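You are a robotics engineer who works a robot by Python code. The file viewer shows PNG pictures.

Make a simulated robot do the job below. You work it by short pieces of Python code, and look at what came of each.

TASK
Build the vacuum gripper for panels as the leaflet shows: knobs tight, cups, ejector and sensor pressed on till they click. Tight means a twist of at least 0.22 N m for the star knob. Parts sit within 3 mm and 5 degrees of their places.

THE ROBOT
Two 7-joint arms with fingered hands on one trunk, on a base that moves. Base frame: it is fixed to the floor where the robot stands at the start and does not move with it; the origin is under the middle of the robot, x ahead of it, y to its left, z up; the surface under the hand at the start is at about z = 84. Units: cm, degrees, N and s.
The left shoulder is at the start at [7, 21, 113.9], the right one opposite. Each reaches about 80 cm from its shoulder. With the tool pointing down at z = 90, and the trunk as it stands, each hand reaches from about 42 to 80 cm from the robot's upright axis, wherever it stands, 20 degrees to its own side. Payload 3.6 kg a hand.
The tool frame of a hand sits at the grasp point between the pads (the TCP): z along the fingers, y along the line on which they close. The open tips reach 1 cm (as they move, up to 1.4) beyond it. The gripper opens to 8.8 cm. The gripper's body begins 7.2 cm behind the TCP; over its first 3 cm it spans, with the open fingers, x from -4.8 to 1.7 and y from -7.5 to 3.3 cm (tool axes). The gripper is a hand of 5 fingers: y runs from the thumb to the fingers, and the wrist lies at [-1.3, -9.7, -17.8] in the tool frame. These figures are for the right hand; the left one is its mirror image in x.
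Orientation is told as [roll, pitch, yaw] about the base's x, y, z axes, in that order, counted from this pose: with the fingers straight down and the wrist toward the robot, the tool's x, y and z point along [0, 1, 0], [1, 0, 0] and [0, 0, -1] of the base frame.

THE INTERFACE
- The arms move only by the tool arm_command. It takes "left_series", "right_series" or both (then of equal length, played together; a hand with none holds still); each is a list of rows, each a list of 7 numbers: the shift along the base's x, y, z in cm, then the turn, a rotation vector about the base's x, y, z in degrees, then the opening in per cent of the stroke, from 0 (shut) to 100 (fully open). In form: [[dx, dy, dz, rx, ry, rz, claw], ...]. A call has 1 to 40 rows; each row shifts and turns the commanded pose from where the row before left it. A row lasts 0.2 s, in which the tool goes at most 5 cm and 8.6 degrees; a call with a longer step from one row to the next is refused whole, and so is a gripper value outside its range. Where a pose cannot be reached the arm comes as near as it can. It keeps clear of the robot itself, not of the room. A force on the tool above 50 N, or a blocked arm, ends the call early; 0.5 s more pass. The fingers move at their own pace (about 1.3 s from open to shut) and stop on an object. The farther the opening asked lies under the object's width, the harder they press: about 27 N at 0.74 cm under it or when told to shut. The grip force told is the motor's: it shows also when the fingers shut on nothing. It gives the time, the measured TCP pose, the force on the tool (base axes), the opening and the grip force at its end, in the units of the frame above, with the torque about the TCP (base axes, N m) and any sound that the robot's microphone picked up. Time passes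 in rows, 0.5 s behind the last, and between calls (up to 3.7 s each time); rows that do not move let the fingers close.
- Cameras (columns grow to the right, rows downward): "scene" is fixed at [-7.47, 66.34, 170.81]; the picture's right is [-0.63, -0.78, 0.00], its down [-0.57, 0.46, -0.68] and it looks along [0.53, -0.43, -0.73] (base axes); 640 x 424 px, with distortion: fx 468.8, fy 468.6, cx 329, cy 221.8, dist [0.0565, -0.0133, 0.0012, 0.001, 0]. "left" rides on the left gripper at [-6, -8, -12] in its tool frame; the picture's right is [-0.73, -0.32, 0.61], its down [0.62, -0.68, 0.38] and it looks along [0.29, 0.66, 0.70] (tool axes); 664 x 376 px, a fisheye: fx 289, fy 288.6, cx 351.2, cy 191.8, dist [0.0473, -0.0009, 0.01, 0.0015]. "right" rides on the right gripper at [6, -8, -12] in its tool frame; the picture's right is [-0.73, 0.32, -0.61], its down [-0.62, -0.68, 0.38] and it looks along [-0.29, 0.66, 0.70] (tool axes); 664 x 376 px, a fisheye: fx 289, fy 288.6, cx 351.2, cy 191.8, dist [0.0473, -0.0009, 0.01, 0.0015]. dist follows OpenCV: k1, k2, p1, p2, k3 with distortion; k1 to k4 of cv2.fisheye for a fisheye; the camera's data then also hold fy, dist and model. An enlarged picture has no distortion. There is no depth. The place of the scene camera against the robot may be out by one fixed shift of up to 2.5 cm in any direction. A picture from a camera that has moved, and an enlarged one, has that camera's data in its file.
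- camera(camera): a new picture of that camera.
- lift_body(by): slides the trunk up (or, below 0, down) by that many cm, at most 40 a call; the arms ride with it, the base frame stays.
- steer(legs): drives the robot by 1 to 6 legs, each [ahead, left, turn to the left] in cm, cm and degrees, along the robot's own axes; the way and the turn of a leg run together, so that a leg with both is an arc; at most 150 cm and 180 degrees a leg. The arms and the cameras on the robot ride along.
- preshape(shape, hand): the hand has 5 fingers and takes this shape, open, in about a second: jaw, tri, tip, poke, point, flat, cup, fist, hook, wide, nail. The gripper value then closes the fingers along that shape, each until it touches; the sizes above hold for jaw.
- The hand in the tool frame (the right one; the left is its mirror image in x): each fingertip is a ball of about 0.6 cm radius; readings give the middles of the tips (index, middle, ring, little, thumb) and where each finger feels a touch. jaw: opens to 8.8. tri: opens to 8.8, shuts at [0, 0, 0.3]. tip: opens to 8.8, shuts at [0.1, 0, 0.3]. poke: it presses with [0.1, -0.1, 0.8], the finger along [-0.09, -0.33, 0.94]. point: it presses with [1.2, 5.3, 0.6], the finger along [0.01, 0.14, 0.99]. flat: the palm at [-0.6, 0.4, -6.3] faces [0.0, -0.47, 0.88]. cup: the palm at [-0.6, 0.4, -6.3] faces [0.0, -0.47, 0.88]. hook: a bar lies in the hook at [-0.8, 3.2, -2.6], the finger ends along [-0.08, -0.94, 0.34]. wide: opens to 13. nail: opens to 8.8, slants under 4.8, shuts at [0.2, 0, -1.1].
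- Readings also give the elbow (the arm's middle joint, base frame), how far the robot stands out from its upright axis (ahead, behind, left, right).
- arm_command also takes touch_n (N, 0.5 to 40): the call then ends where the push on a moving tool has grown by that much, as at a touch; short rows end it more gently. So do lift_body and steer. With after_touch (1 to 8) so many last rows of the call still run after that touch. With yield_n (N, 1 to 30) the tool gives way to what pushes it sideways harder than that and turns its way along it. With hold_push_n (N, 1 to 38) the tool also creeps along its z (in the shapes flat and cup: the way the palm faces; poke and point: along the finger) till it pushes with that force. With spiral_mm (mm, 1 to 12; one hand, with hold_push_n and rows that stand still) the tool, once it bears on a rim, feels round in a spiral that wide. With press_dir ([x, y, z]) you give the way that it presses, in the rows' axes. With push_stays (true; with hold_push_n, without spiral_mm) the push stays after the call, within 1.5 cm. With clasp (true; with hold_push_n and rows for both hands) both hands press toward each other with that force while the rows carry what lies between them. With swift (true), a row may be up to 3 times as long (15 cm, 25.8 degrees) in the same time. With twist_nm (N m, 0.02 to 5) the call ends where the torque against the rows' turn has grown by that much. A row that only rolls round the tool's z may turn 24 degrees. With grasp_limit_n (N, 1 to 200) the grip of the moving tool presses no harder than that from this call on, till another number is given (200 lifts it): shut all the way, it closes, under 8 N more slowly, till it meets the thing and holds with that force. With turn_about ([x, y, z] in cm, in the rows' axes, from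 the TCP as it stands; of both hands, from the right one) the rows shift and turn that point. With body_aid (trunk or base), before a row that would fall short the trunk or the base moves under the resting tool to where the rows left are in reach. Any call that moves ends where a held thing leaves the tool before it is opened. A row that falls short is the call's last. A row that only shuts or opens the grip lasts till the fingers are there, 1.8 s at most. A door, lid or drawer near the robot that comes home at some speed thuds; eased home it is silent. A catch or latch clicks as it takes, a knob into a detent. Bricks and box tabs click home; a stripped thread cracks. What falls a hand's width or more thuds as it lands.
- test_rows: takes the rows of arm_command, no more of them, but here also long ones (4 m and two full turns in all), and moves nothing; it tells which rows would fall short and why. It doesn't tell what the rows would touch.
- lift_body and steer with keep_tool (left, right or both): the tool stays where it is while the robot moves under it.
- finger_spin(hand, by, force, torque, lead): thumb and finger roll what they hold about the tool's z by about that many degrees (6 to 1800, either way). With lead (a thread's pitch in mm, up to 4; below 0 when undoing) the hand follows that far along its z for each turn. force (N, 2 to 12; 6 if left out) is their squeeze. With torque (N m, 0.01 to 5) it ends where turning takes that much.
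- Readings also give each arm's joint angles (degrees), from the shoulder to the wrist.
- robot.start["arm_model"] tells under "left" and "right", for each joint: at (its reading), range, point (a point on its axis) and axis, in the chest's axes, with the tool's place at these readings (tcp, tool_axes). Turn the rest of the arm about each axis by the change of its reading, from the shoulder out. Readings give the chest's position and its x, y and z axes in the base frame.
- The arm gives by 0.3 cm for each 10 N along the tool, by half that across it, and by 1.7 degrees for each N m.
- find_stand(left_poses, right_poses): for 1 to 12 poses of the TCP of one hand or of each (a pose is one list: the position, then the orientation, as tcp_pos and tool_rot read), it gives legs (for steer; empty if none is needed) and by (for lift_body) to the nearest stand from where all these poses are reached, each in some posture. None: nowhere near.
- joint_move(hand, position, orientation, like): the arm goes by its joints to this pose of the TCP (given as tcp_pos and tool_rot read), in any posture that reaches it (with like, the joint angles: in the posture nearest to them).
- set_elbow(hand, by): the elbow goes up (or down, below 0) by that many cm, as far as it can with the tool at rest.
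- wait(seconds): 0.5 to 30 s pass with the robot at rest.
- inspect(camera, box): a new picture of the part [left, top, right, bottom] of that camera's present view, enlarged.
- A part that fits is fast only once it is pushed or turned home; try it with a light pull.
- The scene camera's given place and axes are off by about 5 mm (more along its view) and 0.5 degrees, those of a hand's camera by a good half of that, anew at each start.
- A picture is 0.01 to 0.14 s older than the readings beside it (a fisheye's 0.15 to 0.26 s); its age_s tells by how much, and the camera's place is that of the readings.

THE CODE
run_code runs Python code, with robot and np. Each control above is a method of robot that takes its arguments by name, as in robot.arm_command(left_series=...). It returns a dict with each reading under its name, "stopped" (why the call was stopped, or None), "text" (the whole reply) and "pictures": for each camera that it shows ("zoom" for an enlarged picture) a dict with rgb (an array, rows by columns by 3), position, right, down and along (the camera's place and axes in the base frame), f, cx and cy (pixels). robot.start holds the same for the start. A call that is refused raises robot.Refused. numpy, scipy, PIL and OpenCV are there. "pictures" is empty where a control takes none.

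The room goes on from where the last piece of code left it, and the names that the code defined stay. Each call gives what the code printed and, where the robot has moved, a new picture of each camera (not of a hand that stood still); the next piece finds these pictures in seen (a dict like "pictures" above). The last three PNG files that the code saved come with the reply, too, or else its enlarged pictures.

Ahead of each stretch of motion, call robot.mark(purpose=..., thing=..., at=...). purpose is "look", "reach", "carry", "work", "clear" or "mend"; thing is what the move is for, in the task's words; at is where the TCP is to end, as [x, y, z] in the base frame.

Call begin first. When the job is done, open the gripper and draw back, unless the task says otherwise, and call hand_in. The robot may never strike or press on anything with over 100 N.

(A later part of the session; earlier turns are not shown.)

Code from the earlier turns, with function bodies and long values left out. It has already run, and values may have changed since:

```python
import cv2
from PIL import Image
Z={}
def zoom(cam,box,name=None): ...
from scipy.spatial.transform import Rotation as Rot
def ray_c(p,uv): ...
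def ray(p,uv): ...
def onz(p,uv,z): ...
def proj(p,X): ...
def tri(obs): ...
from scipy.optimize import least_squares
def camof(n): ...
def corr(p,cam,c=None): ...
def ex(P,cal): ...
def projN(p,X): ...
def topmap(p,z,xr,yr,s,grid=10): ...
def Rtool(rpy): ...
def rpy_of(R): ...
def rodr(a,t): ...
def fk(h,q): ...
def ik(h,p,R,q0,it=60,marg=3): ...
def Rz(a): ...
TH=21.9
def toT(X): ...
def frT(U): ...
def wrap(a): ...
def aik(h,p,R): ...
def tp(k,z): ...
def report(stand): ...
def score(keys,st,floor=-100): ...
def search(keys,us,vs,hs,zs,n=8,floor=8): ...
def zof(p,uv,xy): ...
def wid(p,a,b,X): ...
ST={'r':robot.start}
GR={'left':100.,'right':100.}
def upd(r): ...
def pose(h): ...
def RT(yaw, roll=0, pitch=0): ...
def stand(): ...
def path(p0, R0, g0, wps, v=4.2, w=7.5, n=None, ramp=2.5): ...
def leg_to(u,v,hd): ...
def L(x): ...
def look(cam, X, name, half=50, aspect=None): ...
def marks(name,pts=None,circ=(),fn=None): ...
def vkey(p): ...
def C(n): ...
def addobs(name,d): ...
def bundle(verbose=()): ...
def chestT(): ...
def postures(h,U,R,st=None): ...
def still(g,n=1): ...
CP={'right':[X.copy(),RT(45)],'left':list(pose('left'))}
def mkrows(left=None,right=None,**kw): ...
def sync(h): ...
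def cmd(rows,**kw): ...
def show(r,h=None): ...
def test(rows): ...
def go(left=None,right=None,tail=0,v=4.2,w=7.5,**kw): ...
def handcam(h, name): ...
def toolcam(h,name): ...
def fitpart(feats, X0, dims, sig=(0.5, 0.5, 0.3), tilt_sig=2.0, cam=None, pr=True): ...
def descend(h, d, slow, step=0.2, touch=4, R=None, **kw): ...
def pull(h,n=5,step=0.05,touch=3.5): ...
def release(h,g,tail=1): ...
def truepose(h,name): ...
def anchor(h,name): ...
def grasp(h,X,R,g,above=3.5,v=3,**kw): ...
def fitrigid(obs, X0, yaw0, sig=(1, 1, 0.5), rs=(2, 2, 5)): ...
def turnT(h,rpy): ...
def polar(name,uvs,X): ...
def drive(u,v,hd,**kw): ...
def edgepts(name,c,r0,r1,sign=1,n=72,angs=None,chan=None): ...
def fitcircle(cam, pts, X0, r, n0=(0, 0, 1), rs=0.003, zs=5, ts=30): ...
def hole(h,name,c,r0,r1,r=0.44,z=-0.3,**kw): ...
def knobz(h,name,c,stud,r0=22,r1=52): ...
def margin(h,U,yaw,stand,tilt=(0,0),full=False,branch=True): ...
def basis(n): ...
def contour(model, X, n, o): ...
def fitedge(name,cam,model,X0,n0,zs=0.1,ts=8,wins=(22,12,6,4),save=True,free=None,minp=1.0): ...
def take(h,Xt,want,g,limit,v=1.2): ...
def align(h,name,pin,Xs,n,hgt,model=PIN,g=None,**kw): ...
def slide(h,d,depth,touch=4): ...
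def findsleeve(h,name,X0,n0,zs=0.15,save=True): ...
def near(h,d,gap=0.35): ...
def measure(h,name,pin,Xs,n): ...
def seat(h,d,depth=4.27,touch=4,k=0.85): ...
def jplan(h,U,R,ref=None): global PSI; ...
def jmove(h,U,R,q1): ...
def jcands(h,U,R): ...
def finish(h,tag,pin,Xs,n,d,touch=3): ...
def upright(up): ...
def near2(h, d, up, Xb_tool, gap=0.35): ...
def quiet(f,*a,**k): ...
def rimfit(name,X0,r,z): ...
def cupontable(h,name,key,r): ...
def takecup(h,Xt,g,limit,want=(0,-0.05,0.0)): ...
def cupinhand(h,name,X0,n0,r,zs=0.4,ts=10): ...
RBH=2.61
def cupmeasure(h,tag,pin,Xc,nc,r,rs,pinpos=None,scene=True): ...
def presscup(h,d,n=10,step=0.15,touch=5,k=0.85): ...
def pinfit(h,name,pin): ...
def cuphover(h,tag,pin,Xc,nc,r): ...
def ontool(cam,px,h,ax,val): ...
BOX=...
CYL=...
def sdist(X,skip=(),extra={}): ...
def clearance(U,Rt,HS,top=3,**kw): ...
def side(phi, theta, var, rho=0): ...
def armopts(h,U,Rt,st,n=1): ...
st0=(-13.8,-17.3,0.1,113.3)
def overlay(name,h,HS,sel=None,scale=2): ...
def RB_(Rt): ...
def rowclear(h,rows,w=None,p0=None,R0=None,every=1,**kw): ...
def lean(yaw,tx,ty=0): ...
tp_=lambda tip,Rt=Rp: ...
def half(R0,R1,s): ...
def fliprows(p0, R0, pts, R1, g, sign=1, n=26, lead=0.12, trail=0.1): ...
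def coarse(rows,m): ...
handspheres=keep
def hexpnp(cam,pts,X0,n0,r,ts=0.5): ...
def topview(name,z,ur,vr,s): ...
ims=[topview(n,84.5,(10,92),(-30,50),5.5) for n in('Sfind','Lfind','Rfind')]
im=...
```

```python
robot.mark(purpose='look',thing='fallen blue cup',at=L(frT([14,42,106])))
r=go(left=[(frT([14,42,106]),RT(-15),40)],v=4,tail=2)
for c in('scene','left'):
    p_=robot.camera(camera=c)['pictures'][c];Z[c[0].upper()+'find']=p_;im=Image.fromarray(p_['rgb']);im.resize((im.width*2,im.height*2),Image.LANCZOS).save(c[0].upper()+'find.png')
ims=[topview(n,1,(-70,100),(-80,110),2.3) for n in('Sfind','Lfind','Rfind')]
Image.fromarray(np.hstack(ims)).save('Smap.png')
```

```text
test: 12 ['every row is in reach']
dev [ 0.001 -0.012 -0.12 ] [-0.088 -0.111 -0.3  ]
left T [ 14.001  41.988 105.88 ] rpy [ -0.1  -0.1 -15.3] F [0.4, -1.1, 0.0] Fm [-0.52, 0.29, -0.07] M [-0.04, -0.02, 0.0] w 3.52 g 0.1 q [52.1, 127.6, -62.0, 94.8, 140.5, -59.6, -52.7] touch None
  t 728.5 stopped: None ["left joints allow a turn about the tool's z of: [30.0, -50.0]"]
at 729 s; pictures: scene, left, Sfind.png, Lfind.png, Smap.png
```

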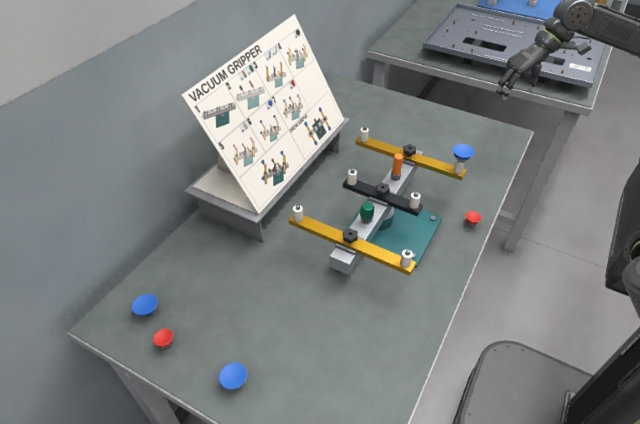

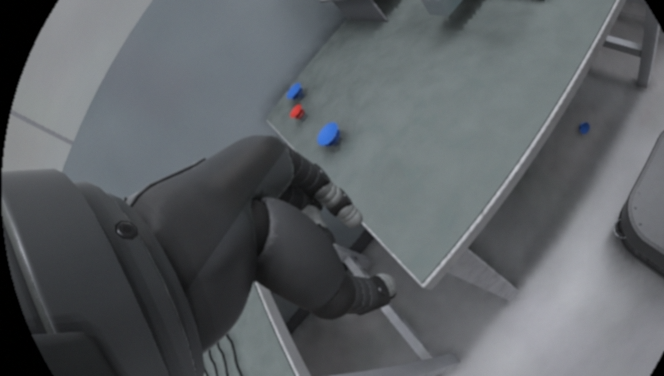

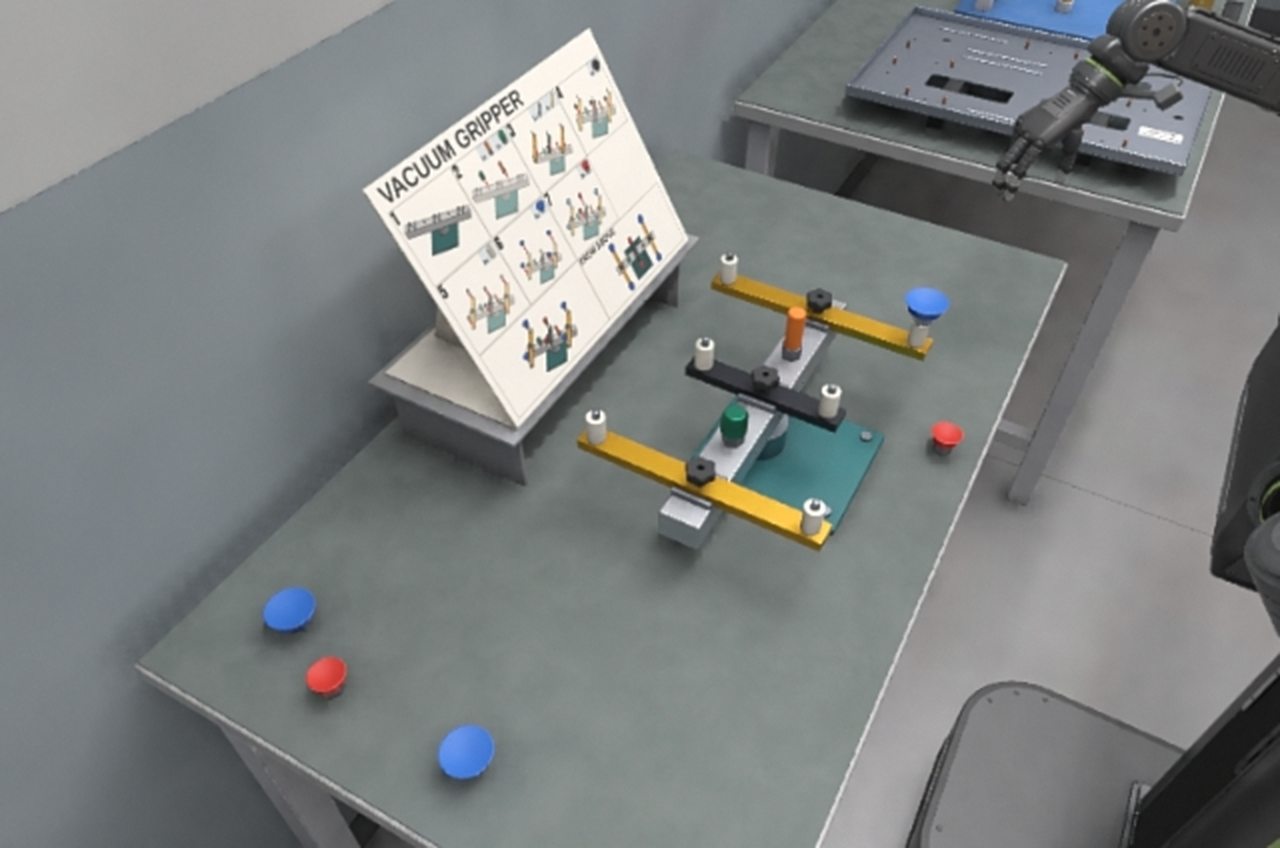

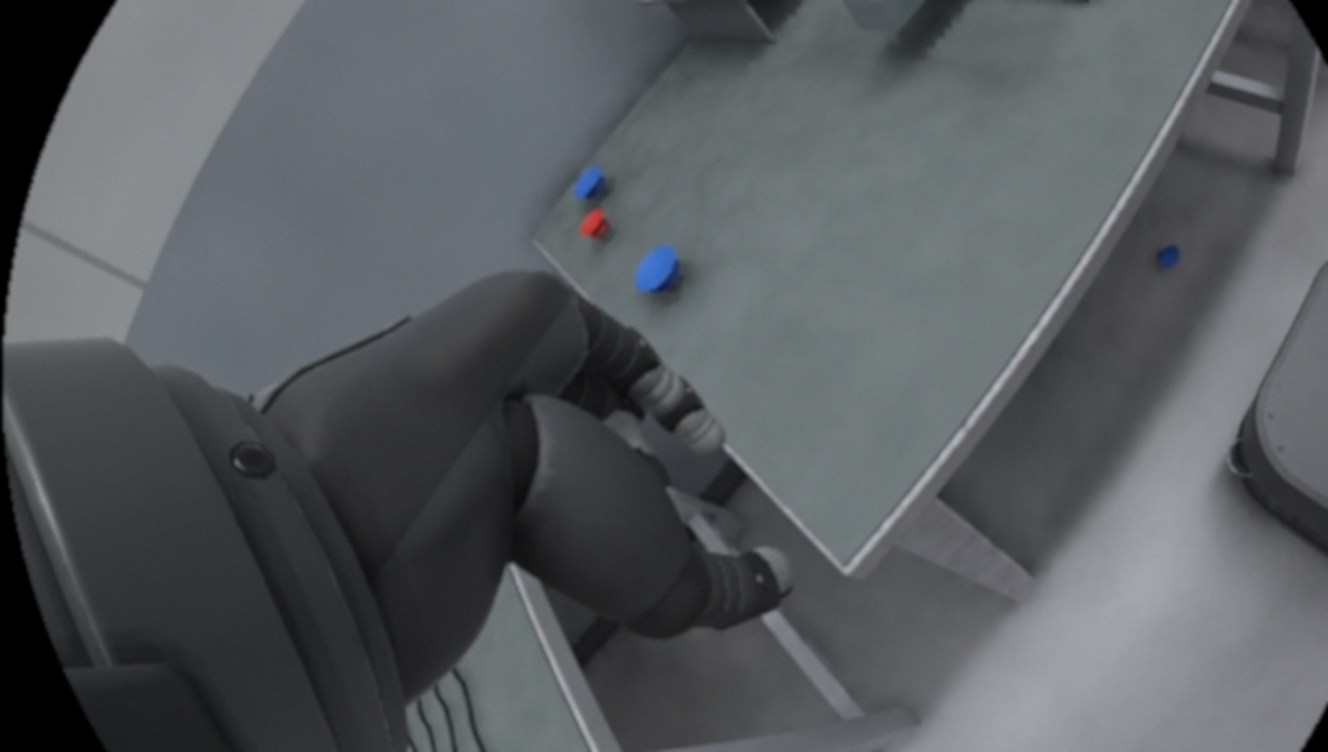

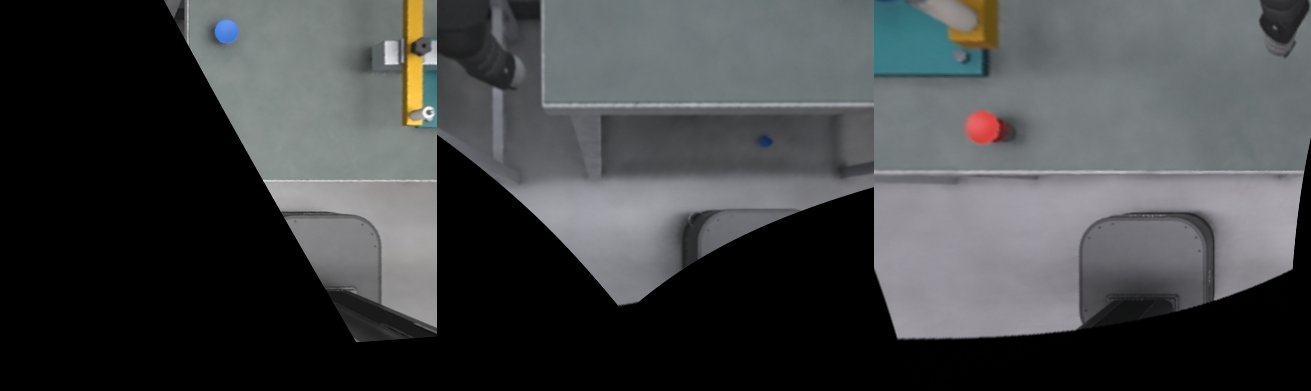

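```python
zoom('left',[570,114,598,142],'Lg1');Image.fromarray(Z['Lg1']['rgb']).save('Lg1.png')
zoom('left',[520,0,660,160],'Lg2');Image.fromarray((np.clip(Z['Lg2']['rgb']*1.6,0,255)).astype(np.uint8)).save('Lg2.png')
zoom('left',[400,190,560,330],'Lg3');Image.fromarray((np.clip(Z['Lg3']['rgb']*1.6,0,255)).astype(np.uint8)).save('Lg3.png')
cl=C('Lfind');print(toT(onz(cl,(584.3,128.3),1.5)),toT(cl['position']))
print('leg R foot',toT(onz(cl,(643,86),0)),'leg L foot',toT(onz(cl,(512,297),0)))
```

```text
[ 38.135 -32.215   1.5  ] [  4.741  38.301 117.852]
leg R foot [ 24.181 -66.51    0.   ] leg L foot [22.781 42.3    0.   ]
at 729 s; pictures: Lg1.png, Lg2.png, Lg3.png
```

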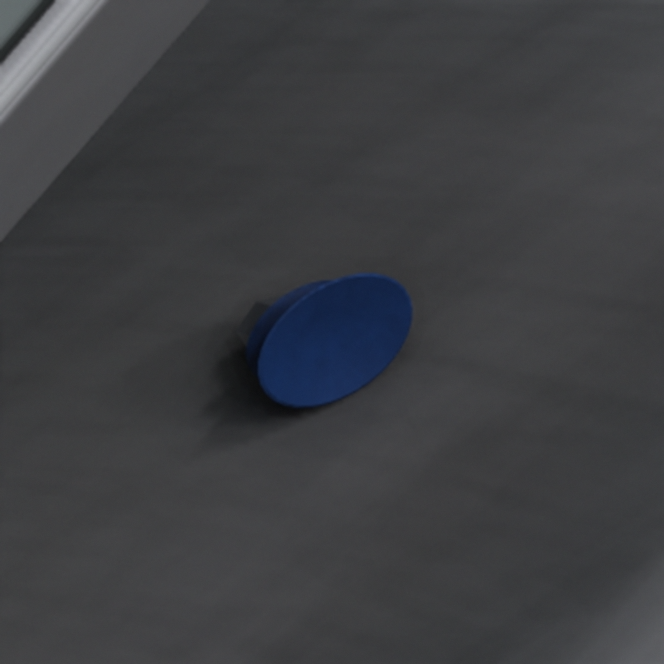

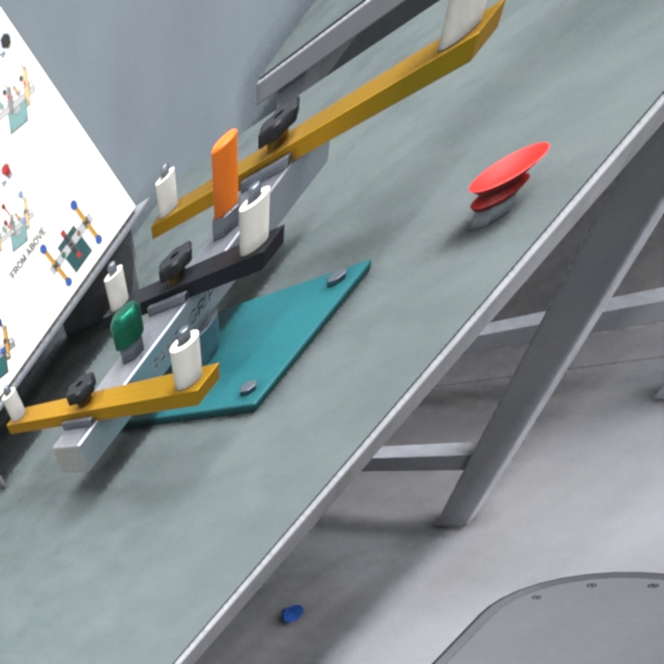

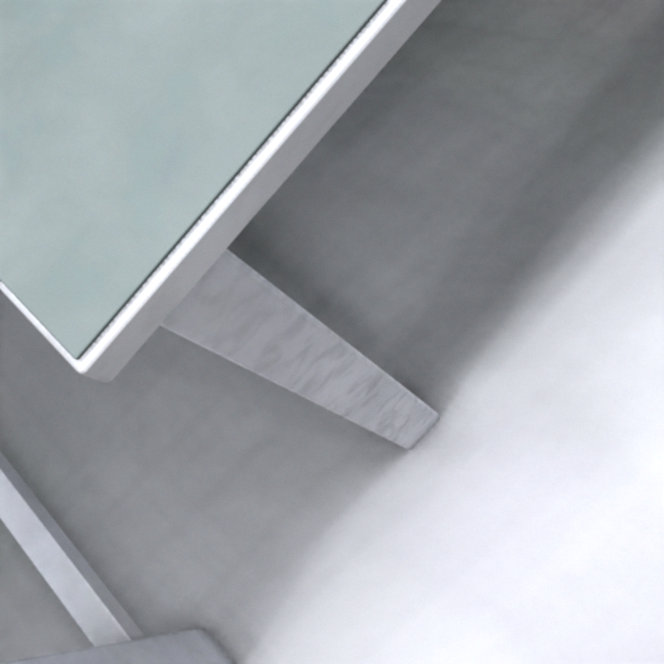

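```python
cl=C('Lg1');o=np.array(cl['position'])
pts=np.array([(258,370),(262,392),(280,405),(300,407),(340,395),(380,370),(405,338),(412,312),(403,286),(375,274),(340,279),(300,298),(270,333)],float)
def circfit(cam,pts,X0,n0,r,zfix=None):
    def f(x):
        n=Rot.from_rotvec(x[3:6]).apply(n0);out=[]
        for q in pts:
            o_,d_=ray(cam,q);Xp=o_+d_*((x[:3]-o_)@n)/(d_@n);out.append(np.linalg.norm(Xp-x[:3])-r)
        return np.r_[out,(x[3:6]@n0),0 if zfix is None else (x[2]-zfix)*2]
    s=least_squares(f,np.r_[X0,0,0,0]);return s.x[:3],Rot.from_rotvec(s.x[3:6]).apply(n0),np.sqrt(2*s.cost/len(pts))
X0=onz(cl,(335,340),2.3)
for az in(0,90,180,270):
    n0=frT([np.cos(np.radians(az))*.85,np.sin(np.radians(az))*.85,.53]);X,n,e=circfit(cl,pts,X0,n0,2.6,2.3);nt=toT(n);print(toT(X),nt,'az',np.degrees(np.arctan2(nt[1],nt[0])),'el',np.degrees(np.arcsin(nt[2])),e,'hex px',projN(cl,(X-3.1*n)[None]))
print(ST['r']['text'])
```

```text
[ 37.725 -31.877   2.3  ] [0.519 0.371 0.773] az 35.53236525063868 el 50.58865156117831 0.041028943439527774 hex px [[398.483 364.046]]
[ 37.725 -31.877   2.3  ] [0.519 0.371 0.773] az 35.53236738697549 el 50.588650024072415 0.041028943439525185 hex px [[398.483 364.046]]
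[ 37.674 -31.87    2.3  ] [-0.853  0.343  0.398] az 158.11486702059892 el 23.45843122354634 0.040531098987771796 hex px [[268.718 317.492]]
[-65.551  13.34   76.09 ] [ 0.066 -0.965  0.26 ] az -86.1169860760121 el 15.050485669331806 87.40198283416292 hex px [[-10134.204  -2585.182]]
time_s: 728.5
left_tcp_pos: [-2.67, 44.18, 105.88]
left_tool_rot: [-0.1, -0.1, 6.6]
left_wrist_force: [0.4, -1.1, 0.0]
left_mean force: [-0.52, 0.29, -0.07]
left_ft_torque: [-0.04, -0.02, 0.0]
left_width: 3.52
left_grip_force: 0.1
left_shape: tip
left_fingertips: [[0.0, 2.3, 0.39], [0.67, -0.3, -4.01], [2.07, -0.58, -4.66], [2.97, -0.74, -5.14], [-0.02, -2.44, 0.18]]
left_joint angles: [52.1, 127.6, -62.0, 94.8, 140.5, -59.6, -52.7]
left_elbow: [-29.29, 20.24, 125.2]
right_tcp_pos: [45.12, -40.13, 106.01]
right_tool_rot: [-0.3, -0.1, 72.1]
right_wrist_force: [0.4, -1.0, -0.1]
right_mean force: [-0.43, 0.23, 0.17]
right_ft_torque: [-0.01, -0.02, 0.02]
right_width: 7.08
right_grip_force: 0.0
right_shape: tri
right_fingertips: [[0.82, 4.16, 0.3], [-0.69, 4.28, 0.3], [-2.11, -0.62, -4.69], [-3.09, -0.72, -5.21], [0.0, -4.15, 0.22]]
right_joint angles: [81.7, 92.8, -63.4, 111.5, 115.5, -74.3, -30.2]
right_elbow: [20.41, -66.16, 115.21]
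left joints allow a turn about the tool's z of: [30.0, -50.0]
trunk travel left (down, up): [-67.5, 26.5]
robot x, y, heading: [-6.35, -21.17, 22.0]
stands out: [46.0, 26.7, 68.7, 57.8]
chest position: [-6.53, -21.2, 113.91]
chest axes: [[0.9272, 0.3745, -0.0007], [-0.3745, 0.9272, -0.0004], [0.0005, 0.0006, 1.0]]
at 729 s; pictures: none, as the robot has not moved
```

```python
BOX['table']=((19.5,91),(-72,47),(75,83.78));BOX['floor']=((-200,200),(-200,200),(-5,0));BOX['legR']=((20.5,27),(-70,-63),(0,80));BOX['legL']=((20.5,27),(39,46),(0,80));BOX['railR']=((24,90),(-69,-64),(10,24))
BOX['base']=((-40,10),(-42,7.5),(0,25))
CF=np.array([37.7,-31.9,2.3]);HSR=handspheres(6.5,'right')
for th in(26,30,34):
    Rt=side(-22,th,1);U=CF-Rt@[0,0,0];print(th,clearance(U,Rt,HSR))
    for zc in(47,52,58): print('   ',zc,armopts('right',U,Rt,(-13.8,-17.3,.1,zc),n=2))
for y in(60,70,80,90,100): print('LN',y,[round(margin('right',[32.3,2.9,z],y,st0)) for z in(99.5,104)],'floor up',[round(margin('right',[34,-32,4],y,(-13.8,-17.3,.1,zc))) for zc in(52,)], armopts('right',np.array([34,-32,4]),Rtool([0,0,y]),(-13.8,-17.3,.1,52)))
for U in([10,-58,100],[10,-55,85],[10,-50,72]): print(U,armopts('right',np.array(U),Rtool([0,0,60]),st0))
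print('blueB',[(y,round(margin('left',[52,38,86.8],y,st0))) for y in(-20,0,20,40)])
```

```text
26 [(0.4, 'floor', 'camera'), (4.54, 'base', 'wrist'), (22.7, 'legR', 'wrist')]
    47 [(37, [37.0, 42.0, -90.0, 95.0, -47.0, -44.0, 37.0], [8.0, -57.0, 27.0], np.float64(0.5), np.float64(17.4)), (33, [44.0, 41.0, -100.0, 95.0, -45.0, -48.0, 43.0], [10.0, -57.0, 29.0], np.float64(1.3), np.float64(17.2))]
    52 [(35, [39.0, 36.0, -100.0, 82.0, 126.0, 46.0, -129.0], [10.0, -54.0, 31.0], np.float64(0.6), np.float64(14.8)), (35, [39.0, 36.0, -100.0, 82.0, -54.0, -46.0, 51.0], [10.0, -54.0, 31.0], np.float64(0.6), np.float64(14.8))]
    58 [(31, [42.0, 25.0, -115.0, 63.0, -57.0, -50.0, 70.0], [12.0, -49.0, 36.0], np.float64(0.5), np.float64(9.7)), (31, [42.0, 25.0, -115.0, 63.0, 123.0, 50.0, -110.0], [12.0, -49.0, 36.0], np.float64(0.5), np.float64(9.7))]
30 [(1.39, 'floor', 'camera'), (5.16, 'base', 'wrist'), (22.45, 'legR', 'wrist')]
    47 [(39, [38.0, 43.0, -90.0, 96.0, -41.0, -42.0, 35.0], [8.0, -57.0, 28.0], np.float64(1.1), np.float64(17.8)), (35, [46.0, 42.0, -101.0, 96.0, -40.0, -46.0, 42.0], [10.0, -57.0, 29.0], np.float64(1.9), np.float64(17.6))]
    52 [(38, [41.0, 37.0, -100.0, 84.0, -49.0, -43.0, 50.0], [10.0, -55.0, 32.0], np.float64(1.2), np.float64(15.3)), (34, [47.0, 36.0, -109.0, 84.0, -47.0, -47.0, 55.0], [12.0, -54.0, 33.0], np.float64(1.9), np.float64(14.8))]
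    58 [(32, [44.0, 26.0, -115.0, 66.0, 126.0, 47.0, -110.0], [12.0, -50.0, 36.0], np.float64(1.2), np.float64(10.4)), (32, [44.0, 26.0, -115.0, 66.0, -54.0, -47.0, 70.0], [12.0, -50.0, 36.0], np.float64(1.2), np.float64(10.4))]
34 [(1.53, 'floor', 'thumb'), (5.84, 'base', 'wrist'), (22.17, 'legR', 'wrist')]
    47 [(44, [32.0, 43.0, -80.0, 97.0, -33.0, -37.0, 26.0], [7.0, -57.0, 27.0], np.float64(0.9), np.float64(18.0)), (41, [40.0, 44.0, -90.0, 97.0, -34.0, -40.0, 34.0], [9.0, -57.0, 28.0], np.float64(1.7), np.float64(18.2))]
    52 [(44, [36.0, 38.0, -90.0, 86.0, -45.0, -37.0, 43.0], [8.0, -55.0, 31.0], np.float64(1.0), np.float64(15.9)), (41, [42.0, 38.0, -100.0, 86.0, -44.0, -40.0, 49.0], [10.0, -55.0, 32.0], np.float64(1.8), np.float64(15.7))]
    58 [(40, [41.0, 29.0, -107.0, 68.0, -55.0, -40.0, 67.0], [11.0, -51.0, 36.0], np.float64(1.2), np.float64(11.6)), (39, [41.0, 29.0, -107.0, 68.0, 125.0, 40.0, -113.0], [11.0, -51.0, 36.0], np.float64(1.2), np.float64(11.6))]
LN 60 [22, 22] floor up [-99] [(55, [51.0, 45.0, -90.0, 85.0, 79.0, -26.0, -24.0], [12.0, -58.0, 37.0], np.float64(4.9), np.float64(18.6))]
LN 70 [22, 22] floor up [-99] [(51, [52.0, 43.0, -91.0, 81.0, 95.0, -30.0, -47.0], [12.0, -57.0, 37.0], np.float64(4.7), np.float64(18.0))]
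LN 80 [22, 21] floor up [-99] [(46, [60.0, 41.0, -101.0, 76.0, 114.0, -32.0, -68.0], [15.0, -56.0, 39.0], np.float64(4.2), np.float64(16.9))]
LN 90 [21, 20] floor up [-99] [(41, [60.0, 38.0, -100.0, 71.0, 120.0, -40.0, -81.0], [15.0, -55.0, 39.0], np.float64(4.7), np.float64(15.8))]
LN 100 [19, 18] floor up [-99] [(37, [65.0, 34.0, -109.0, 66.0, -49.0, 44.0, 85.0], [17.0, -53.0, 40.0], np.float64(5.5), np.float64(14.0))]
[10, -58, 100] [(15, [65.0, 130.0, -70.0, 127.0, -42.0, 66.0, 108.0], [-23.0, -64.0, 122.0], np.float64(31.7), np.float64(24.3))]
[10, -55, 85] [(14, [155.0, 42.0, 127.0, 130.0, 52.0, 37.0, 5.0], [4.0, -61.0, 132.0], np.float64(18.4), np.float64(21.6))]
[10, -50, 72] [(21, [-3.0, 97.0, -60.0, 123.0, -27.0, 6.0, 69.0], [-5.0, -69.0, 115.0], np.float64(9.7), np.float64(29.9))]
blueB [(-20, -99), (0, -99), (20, 2), (40, 9)]
at 729 s; pictures: none, as the robot has not moved
```

```python
BOX['base']=((-40,9),(-39,4),(0,20));CYL['LN']=((32.3,2.87),1.1,(94,98.4))
sync('left');sync('right');pR,RR=CP['right'];pL,RL=CP['left']
Rf=side(-22,30,1)
for mid,end in(([10,-63,101],[10,-58,80]),([10,-66,101],[9,-62,80])):
    wR=[(frT([17,-59,105]),RT(52),82),(frT(mid),RT(56),82),(frT(end),RT(62),82)];wL=[(frT([7,38,100]),RT(-20),40)]
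    rows=mkrows(left=wL,right=wR,v=4.2);print(test(rows),rowclear('right',rows,every=3),rowclear('left',rows,every=30))
    r2=path(frT(end),RT(62),82,[(frT([24,-42,76]),half(RT(62),RB_(Rf),.5),82),(frT(CF+[0,0,60]-Rf[:,2]*4),RB_(Rf),82),(frT(CF+[0,0,60]),RB_(Rf),82)])
    test({'right_series':rows['right_series']+r2})
```

```text
test: 13 ['every row is in reach']
0 [ 26.2 -54.4 106. ] [(17.75, 'RN', 'index'), (21.32, 'table', 'thumb')]
3 [ 17. -59. 105.] [(20.36, 'table', 'index'), (24.57, 'RN', 'index')]
6 [  9.4 -62.7  98.4] [(15.72, 'table', 'index'), (19.89, 'legR', 'index')]
9 [  9.1 -60.5  86.7] [(8.18, 'table', 'index'), (12.33, 'legR', 'index')]
12 [ 10. -58.  80.] [(4.94, 'table', 'little'), (8.33, 'legR', 'little')]
0 [ 13.9  41.9 105.8] [(21.4, 'table', 'index'), (25.29, 'legL', 'index')]
12 [  7.  38. 100.] [(18.4, 'table', 'index'), (22.22, 'legL', 'index')]
True 4.94 18.4
test: 27 ['every row is in reach']
test: 13 ['every row is in reach']
0 [ 26.1 -54.3 106. ] [(17.69, 'RN', 'index'), (21.32, 'table', 'thumb')]
3 [ 16.7 -59.2 104.9] [(20.31, 'table', 'index'), (24.85, 'legR', 'thumb')]
6 [  9.5 -65.8  99.3] [(16.51, 'table', 'index'), (20.36, 'legR', 'index')]
9 [  8.5 -63.9  87.2] [(8.95, 'table', 'index'), (11.87, 'legR', 'index')]
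12 [  9. -62.  80.] [(5.9, 'table', 'little'), (8.13, 'legR', 'little')]
0 [ 13.9  41.9 105.8] [(21.4, 'table', 'index'), (25.29, 'legL', 'index')]
12 [  7.  38. 100.] [(18.4, 'table', 'index'), (22.22, 'legL', 'index')]
True 5.9 18.4
test: 28 ['every row is in reach']
at 729 s; pictures: scene
```

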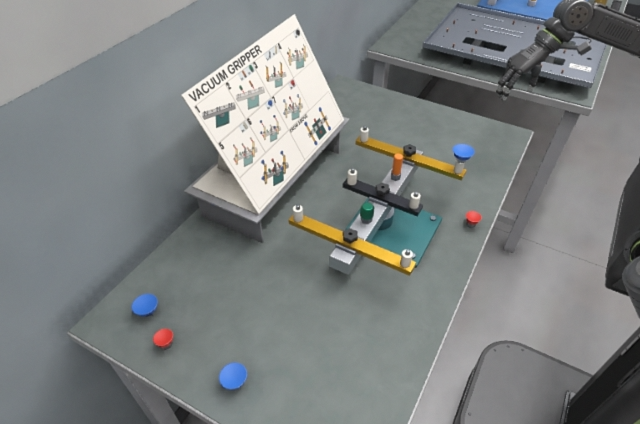

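```python
wR=[(frT([17,-59,105]),RT(52),82),(frT([10,-63,101]),RT(56),82),(frT([10,-57,80]),RT(62),82)];wL=[(frT([7,38,100]),RT(-20),40)]
robot.mark(purpose='mend',thing='fallen blue cup',at=L(frT([10,-57,80])))
r=go(left=wL,right=wR,v=4.2);print(toT(r['right_elbow']),toT(r['left_elbow']),r['text'].split('stands out')[1][:40])
```

```text
test: 13 ['every row is in reach']
dev [ 0.113  0.042 -0.06 ] [0.1   0.003 0.2  ]
dev [-0.132  0.071  0.32 ] [0.209 0.079 0.3  ]
left T [ 7.113 38.042 99.94 ] rpy [  0.1   0.  -19.8] F [-0.5, -0.1, -0.9] Fm None M [0.01, -0.01, -0.02] w 3.52 g 0.1 q [66.2, 137.2, -79.7, 109.4, 136.7, -56.1, -60.5] touch None
right T [  9.868 -56.929  80.32 ] rpy [ 0.1 -0.2 62.3] F [0.4, -0.1, -0.3] Fm None M [0.02, -0.03, 0.02] w 7.08 g 0.1 q [70.0, 113.3, -110.7, 120.3, 125.0, -38.6, -87.6] touch None
  t 732.4 stopped: None ["left joints allow a turn about the tool's z of: [50.0, -30.0]", "right joints allow a turn about the tool's z of: [30.0, -70.0]"]
[-16.368 -67.528 116.6  ] [-25.544  26.888 122.93 ] : [29.4, 26.7, 65.5, 57.2]
chest positio
at 732 s; pictures: scene, right, left
```

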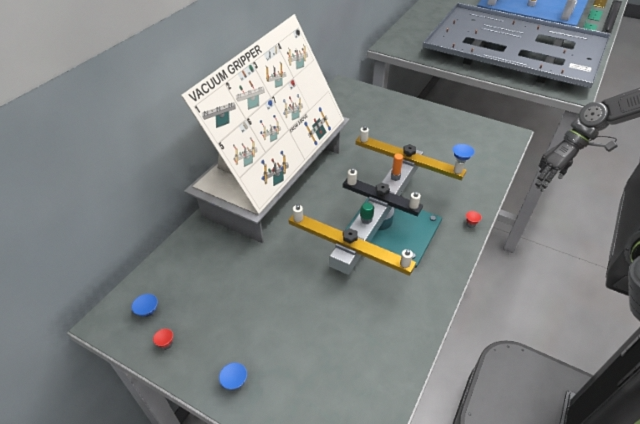

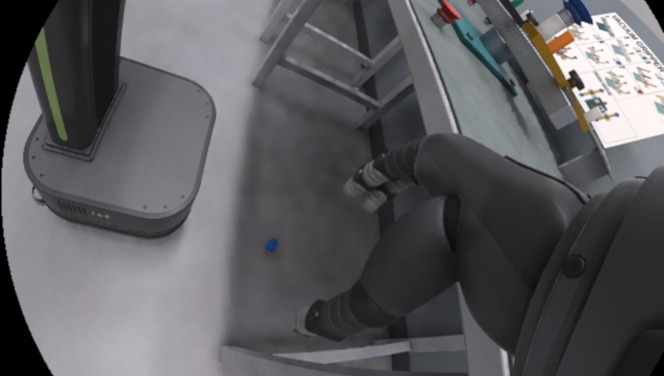

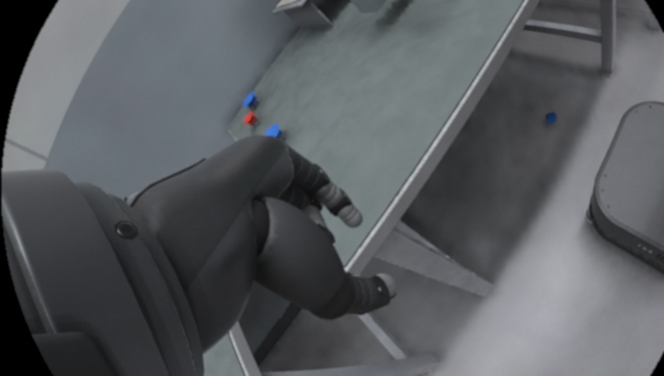

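```python
robot.mark(purpose='mend',thing='fallen blue cup',at=L(pose('right')[0]-[0,0,61]))
r=upd(robot.lift_body(by=-40));show(r);assert not r['stopped']
r=upd(robot.lift_body(by=-21));show(r);sync('left');sync('right');print(stand(),toT(r['right_elbow']),toT(r['left_elbow']))
look('right',frT(CF),'Rg4',22);handcam('right','Rg4');look('left',frT(CF),'Lg4',16);handcam('left','Lg4')
for n_ in('Rg4','Lg4'): Image.fromarray(np.clip(Z[n_]['rgb']*1.5,0,255).astype(np.uint8)).save(n_+'.png')
```

```text
left T [ 7.05  38.154 59.86 ] rpy [  0.1   0.  -19.8] F [0.4, 0.1, 0.0] Fm None M [0.01, -0.01, -0.02] w 3.52 g 0.1 q [65.5, 137.3, -79.4, 109.3, 137.3, -56.0, -60.8] touch None
right T [  9.851 -57.105  40.2  ] rpy [-0.  -0.2 62.2] F [0.7, -0.3, -0.5] Fm None M [-0.02, 0.0, 0.02] w 7.08 g 0.1 q [70.1, 113.6, -110.4, 120.5, 124.9, -38.8, -87.4] touch None
  t 737.8 stopped: None []
left T [ 7.001 38.033 38.9  ] rpy [ -0.1  -0.1 -19.7] F [0.0, 0.2, 0.4] Fm None M [0.0, 0.0, -0.01] w 3.52 g 0.0 q [65.3, 137.4, -79.2, 109.3, 137.5, -56.1, -60.9] touch None
right T [  9.852 -56.944  19.37 ] rpy [-0.  -0.2 62.2] F [0.8, -0.2, 0.6] Fm None M [-0.03, -0.01, 0.0] w 7.08 g 0.0 q [69.6, 113.5, -110.0, 120.5, 125.1, -38.7, -87.4] touch None
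  t 741.1 stopped: None []
(np.float64(-13.8), np.float64(-17.3), 0.1, 52.79) [-16.402 -67.45   55.25 ] [-25.519  26.415  61.75 ]
at 741 s; pictures: scene, right, left, Rg4.png, Lg4.png
```

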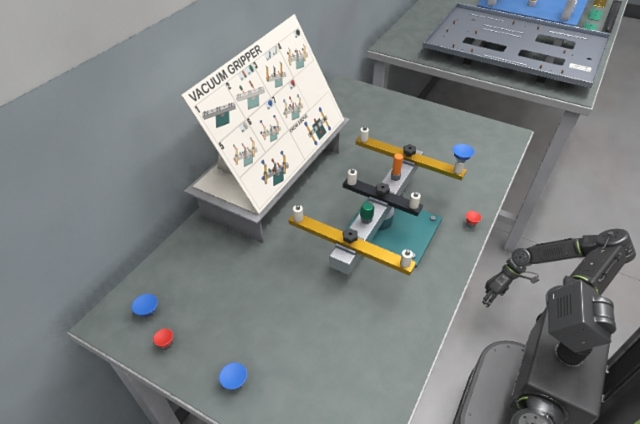

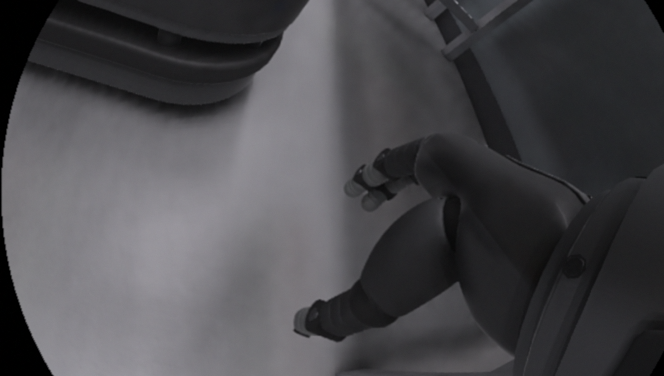

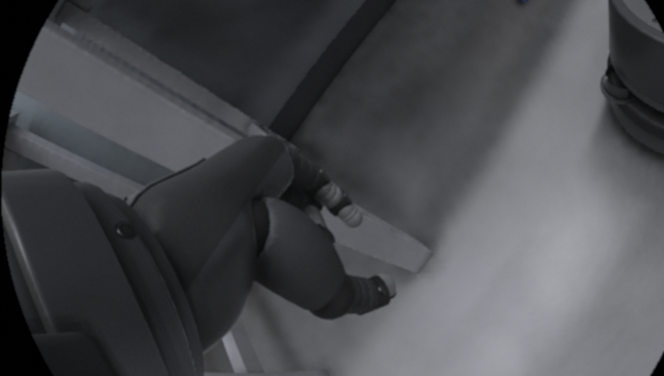

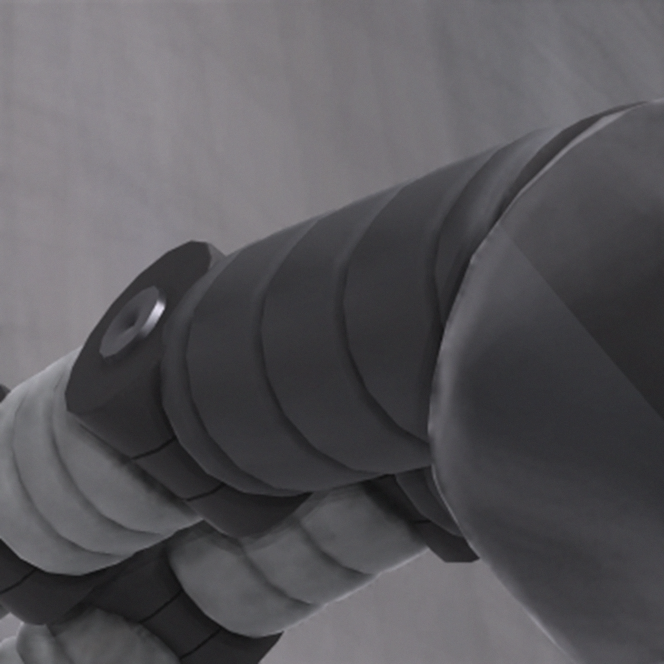

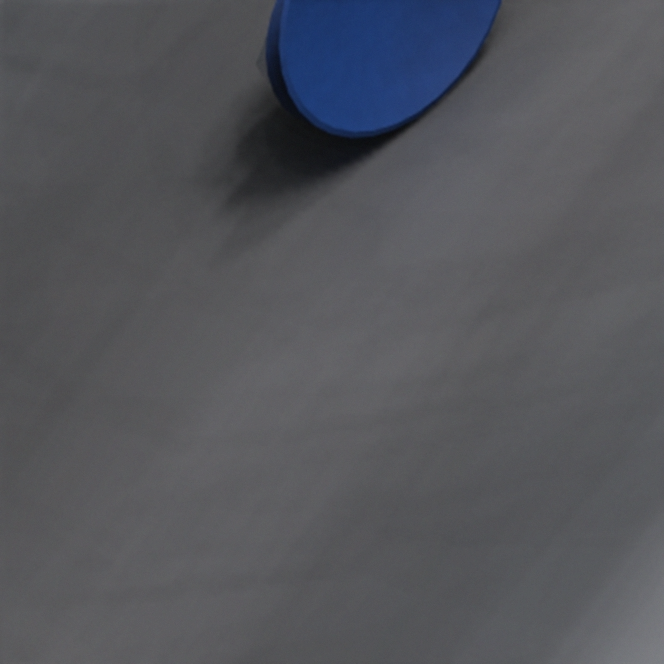

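```python
Uh=CF-Rf[:,2]*4.5+[0,0,1.0];pR,RR=CP['right']
wR=[(frT([21,-44,17]),half(RR,RB_(Rf),.4),90),(frT(Uh+[-1.5,-0.5,3]),half(RR,RB_(Rf),.92),100),(frT(Uh),RB_(Rf),100)];wL=[(frT([11,22,30]),RB_(lean(-45,12)),40)]
rows=mkrows(left=wL,right=wR,v=3.6);rows['right_series']+=still(100,1);rows['left_series']+=still(40,1);print(rowclear('right',rows,every=3),rowclear('left',rows,every=30));assert test(rows)
robot.mark(purpose='mend',thing='fallen blue cup',at=L(frT(Uh)))
r=cmd(rows);print(toT(r['right_elbow']))
look('right',frT(CF),'Rg5',65);handcam('right','Rg5');look('left',frT(CF),'Lg5',28);handcam('left','Lg5')
for n_ in('Rg5','Lg5'): Image.fromarray(np.clip(Z[n_]['rgb']*1.3,0,255).astype(np.uint8)).save(n_+'.png')
```

```text
0 [ 10.3 -56.4  19.4] [(7.74, 'legR', 'palm'), (11.43, 'railR', 'little')]
3 [ 16.2 -49.6  18.5] [(7.45, 'legR', 'wrist'), (9.4, 'base', 'index')]
6 [ 22.8 -41.8  16.3] [(5.67, 'base', 'camera'), (12.32, 'legR', 'wrist')]
9 [ 28.9 -34.3  12.5] [(2.29, 'base', 'camera'), (11.59, 'floor', 'thumb')]
12 [ 33.8 -30.5   6.2] [(2.41, 'base', 'wrist'), (5.43, 'floor', 'thumb')]
14 [ 34.1 -30.4   5.5] [(2.54, 'base', 'wrist'), (4.64, 'floor', 'camera')]
0 [ 7.1 37.8 38.7] [(9.23, 'legL', 'little'), (22.92, 'table', 'wrist')]
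14 [11. 22. 30.] [(13.97, 'legL', 'wrist'), (19.04, 'base', 'index')]
0.79 8.59
test: 15 ['every row is in reach']
dev [0.184 0.19  0.04 ] [0.285 0.422 0.42 ]
dev [ 0.261  0.142 -0.18 ] [ 0.099 -0.2   -0.3  ]
left T [11.184 22.19  30.04 ] rpy [  0.1 -11.5 -44.6] F [-0.1, -0.4, -0.4] Fm None M [-0.03, -0.03, -0.04] w 3.52 g 0.1 q [77.3, 130.0, -100.8, 129.0, 134.4, -43.0, -76.0] touch None
right T [ 34.348 -30.298   5.37 ] rpy [-60.2  -0.1  67.7] F [0.4, -0.2, -0.7] Fm None M [-0.03, -0.03, 0.01] w 8.5 g 0.0 q [47.0, 38.0, -110.3, 94.7, -43.7, -53.8, 48.9] touch None
  t 744.6 stopped: None ["left joints allow a turn about the tool's z of: [160.0, -40.0]", "right joints allow a turn about the tool's z of: [50.0, -150.0]"]
[ 11.355 -55.188  34.61 ]
at 745 s; pictures: scene, right, left, Rg5.png, Lg5.png
```

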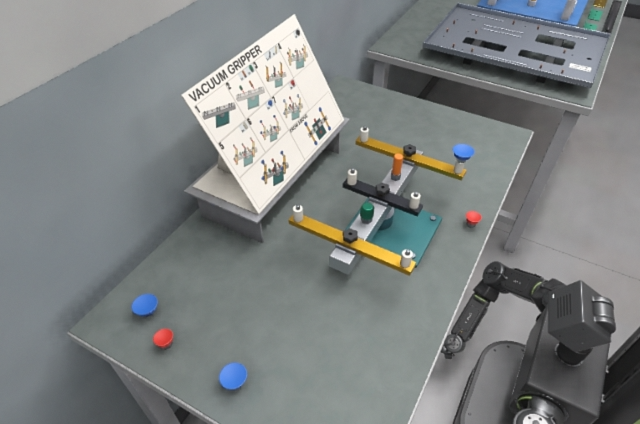

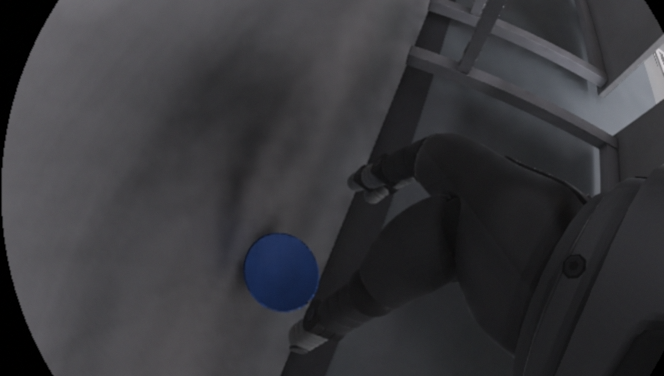

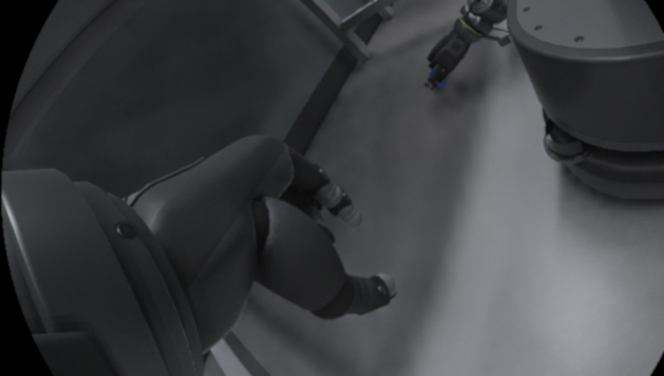

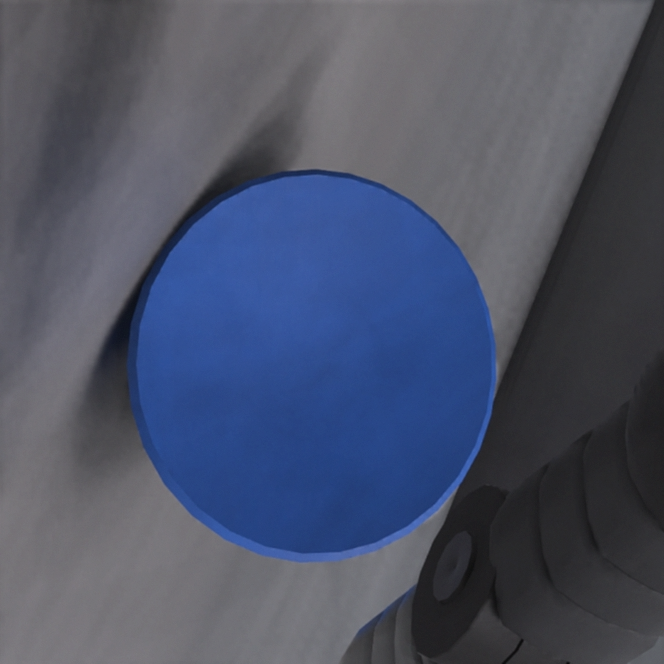

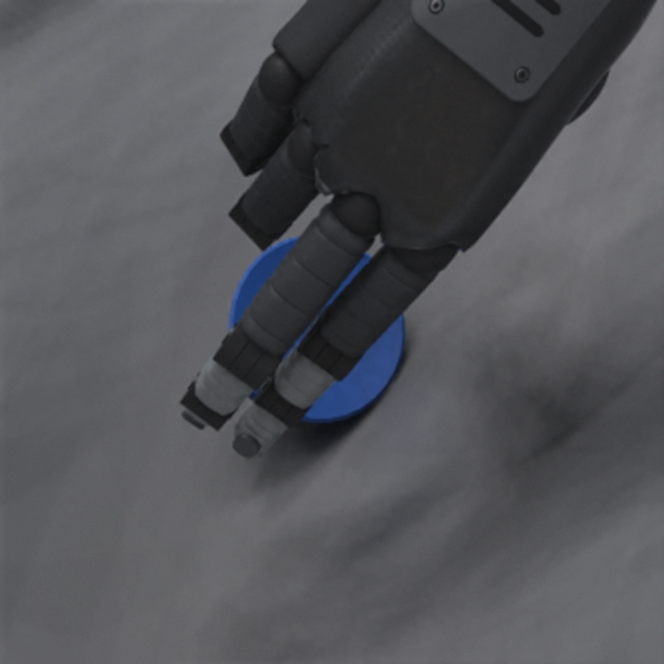

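```python
t=toolcam('right','Rg5');pt,Rt=truepose('right','Rg5')
pts=np.array([(313,169),(400,192),(470,270),(496,365),(470,470),(400,540),(313,562),(230,540),(160,470),(128,370),(150,270),(220,195)],float)
for n0 in(Rt.T@frT([-0.853,0.343,0.398]),):
    X,n,e=circfit(t,pts,onz(t,(312,365),5),n0,RBH);print(X,n,e)
X,n=cupinhand('right','Rg5',X,n,RBH,zs=1,ts=20);Xw=pt+Rt@X;nt=toT(Rt@n);print(toT(Xw),'az',np.degrees(np.arctan2(nt[1],nt[0])),'el',np.degrees(np.arcsin(nt[2])),'lowest',Xw[2]-2.6*np.hypot(nt[0],nt[1]))
Xl,nl=fitedge('Lg5',C('Lg5'),[('c',0,2.6,(0,360))],Xw,Rt@n,zs=0.05,ts=3,wins=(25,12,6,4));nt=toT(nl);print(toT(Xl),'az',np.degrees(np.arctan2(nt[1],nt[0])),'el',np.degrees(np.arcsin(nt[2])))
XF,nF=X,n
```

```text
[ 0.758 -0.961  5.038] [ 0.047  0.01  -1.001] 0.012846962559107533
Rg5 top [ 0.733 -0.922  5.176] tilt [ 3.441 -0.737] inliers 97 / 102 
cup foot in tool [ 0.547 -0.882  8.275]
[ 37.775 -32.723   2.053] az 158.50419268759487 el 26.54274976974912 lowest -0.27861027669995275
Lg5 top [ 48.109 -16.861   2.043] tilt [-51.825  -0.246] inliers 29 / 51 
[ 38.349 -33.589   2.043] az 158.37160344441924 el 25.511447128768193
at 745 s; pictures: Rg5.png, Lg5.png
```

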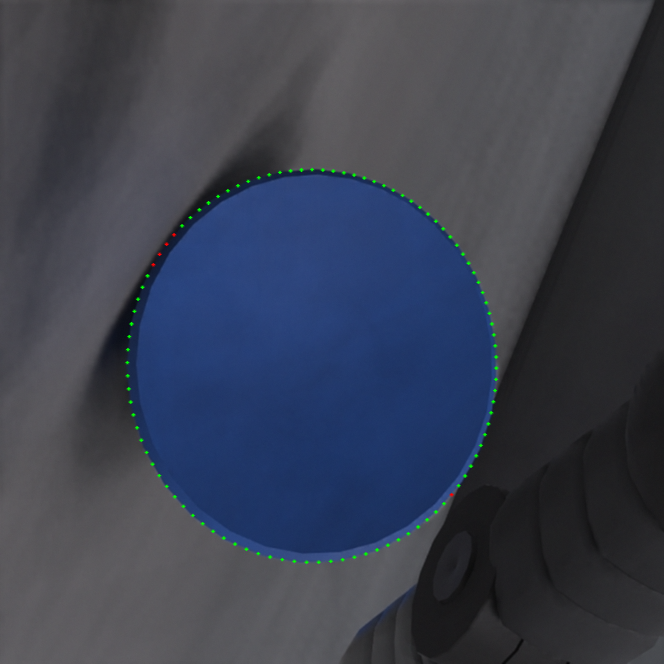

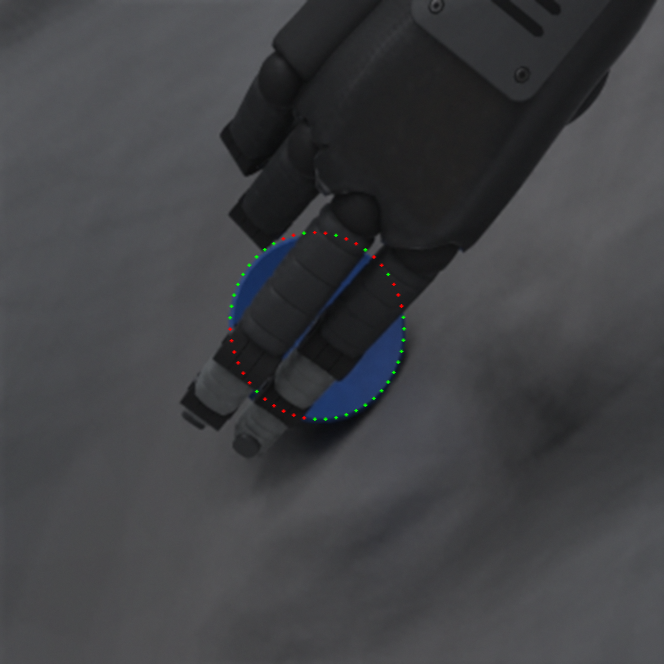

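```python
d=CP['right'][1]@(XF-np.array([0.05,-0.1,0.0]));p=CP['right'][0];print(toT(d),clearance(toT(p+d),Rz(-TH)@CP['right'][1],HSR))
dl=CP['right'][1]@np.array([XF[0]-0.05,XF[1]+0.1,2.3])
robot.mark(purpose='mend',thing='fallen blue cup',at=L(p+d))
rows=mkrows(right=[(p+dl,None,90),(p+d,None,76)],v=0.55);rows['right_series']+=still(76,1);assert test(rows)
r=cmd(rows,touch_n=3);print(r['right_fingertips'])
look('right',pose('right')[0],'Rg6',75);handcam('right','Rg6');XF,nF=cupinhand('right','Rg6',[0.05,-0.1,0],nF,RBH)
look('left',pose('right')[0],'Lg6',22);Image.fromarray(np.clip(Z['Lg6']['rgb']*1.3,0,255).astype(np.uint8)).save('Lg6.png')
```

```text
[ 3.531 -2.318 -3.176] [(1.41, 'floor', 'camera'), (6.13, 'base', 'wrist'), (21.65, 'legR', 'wrist')]
test: 14 ['every row is in reach']
dev [-0.093 -0.075 -0.189] [-0.025  0.05  -0.125]
right T [ 37.59  -32.797   2.14 ] rpy [-60.    0.   67.8] F [-0.4, -0.2, 0.1] Fm None M [0.03, 0.0, -0.01] w 6.63 g 0.1 q [45.5, 35.5, -108.7, 81.4, -50.0, -46.1, 58.2] touch None
  t 748.0 stopped: None ["right joints allow a turn about the tool's z of: [70.0, -160.0]"]
[[0.72, 3.94, 0.32], [-0.75, 3.78, 0.29], [-2.11, -0.62, -4.69], [-3.07, -0.72, -5.18], [0.02, -3.95, 0.25]]
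Rg6 top [-0.265  0.498  0.645] tilt [ 6.576 -7.778] inliers 50 / 102 
cup foot in tool [-0.621  0.919  3.702]
at 748 s; pictures: scene, right, Rg6.png, Lg6.png
```

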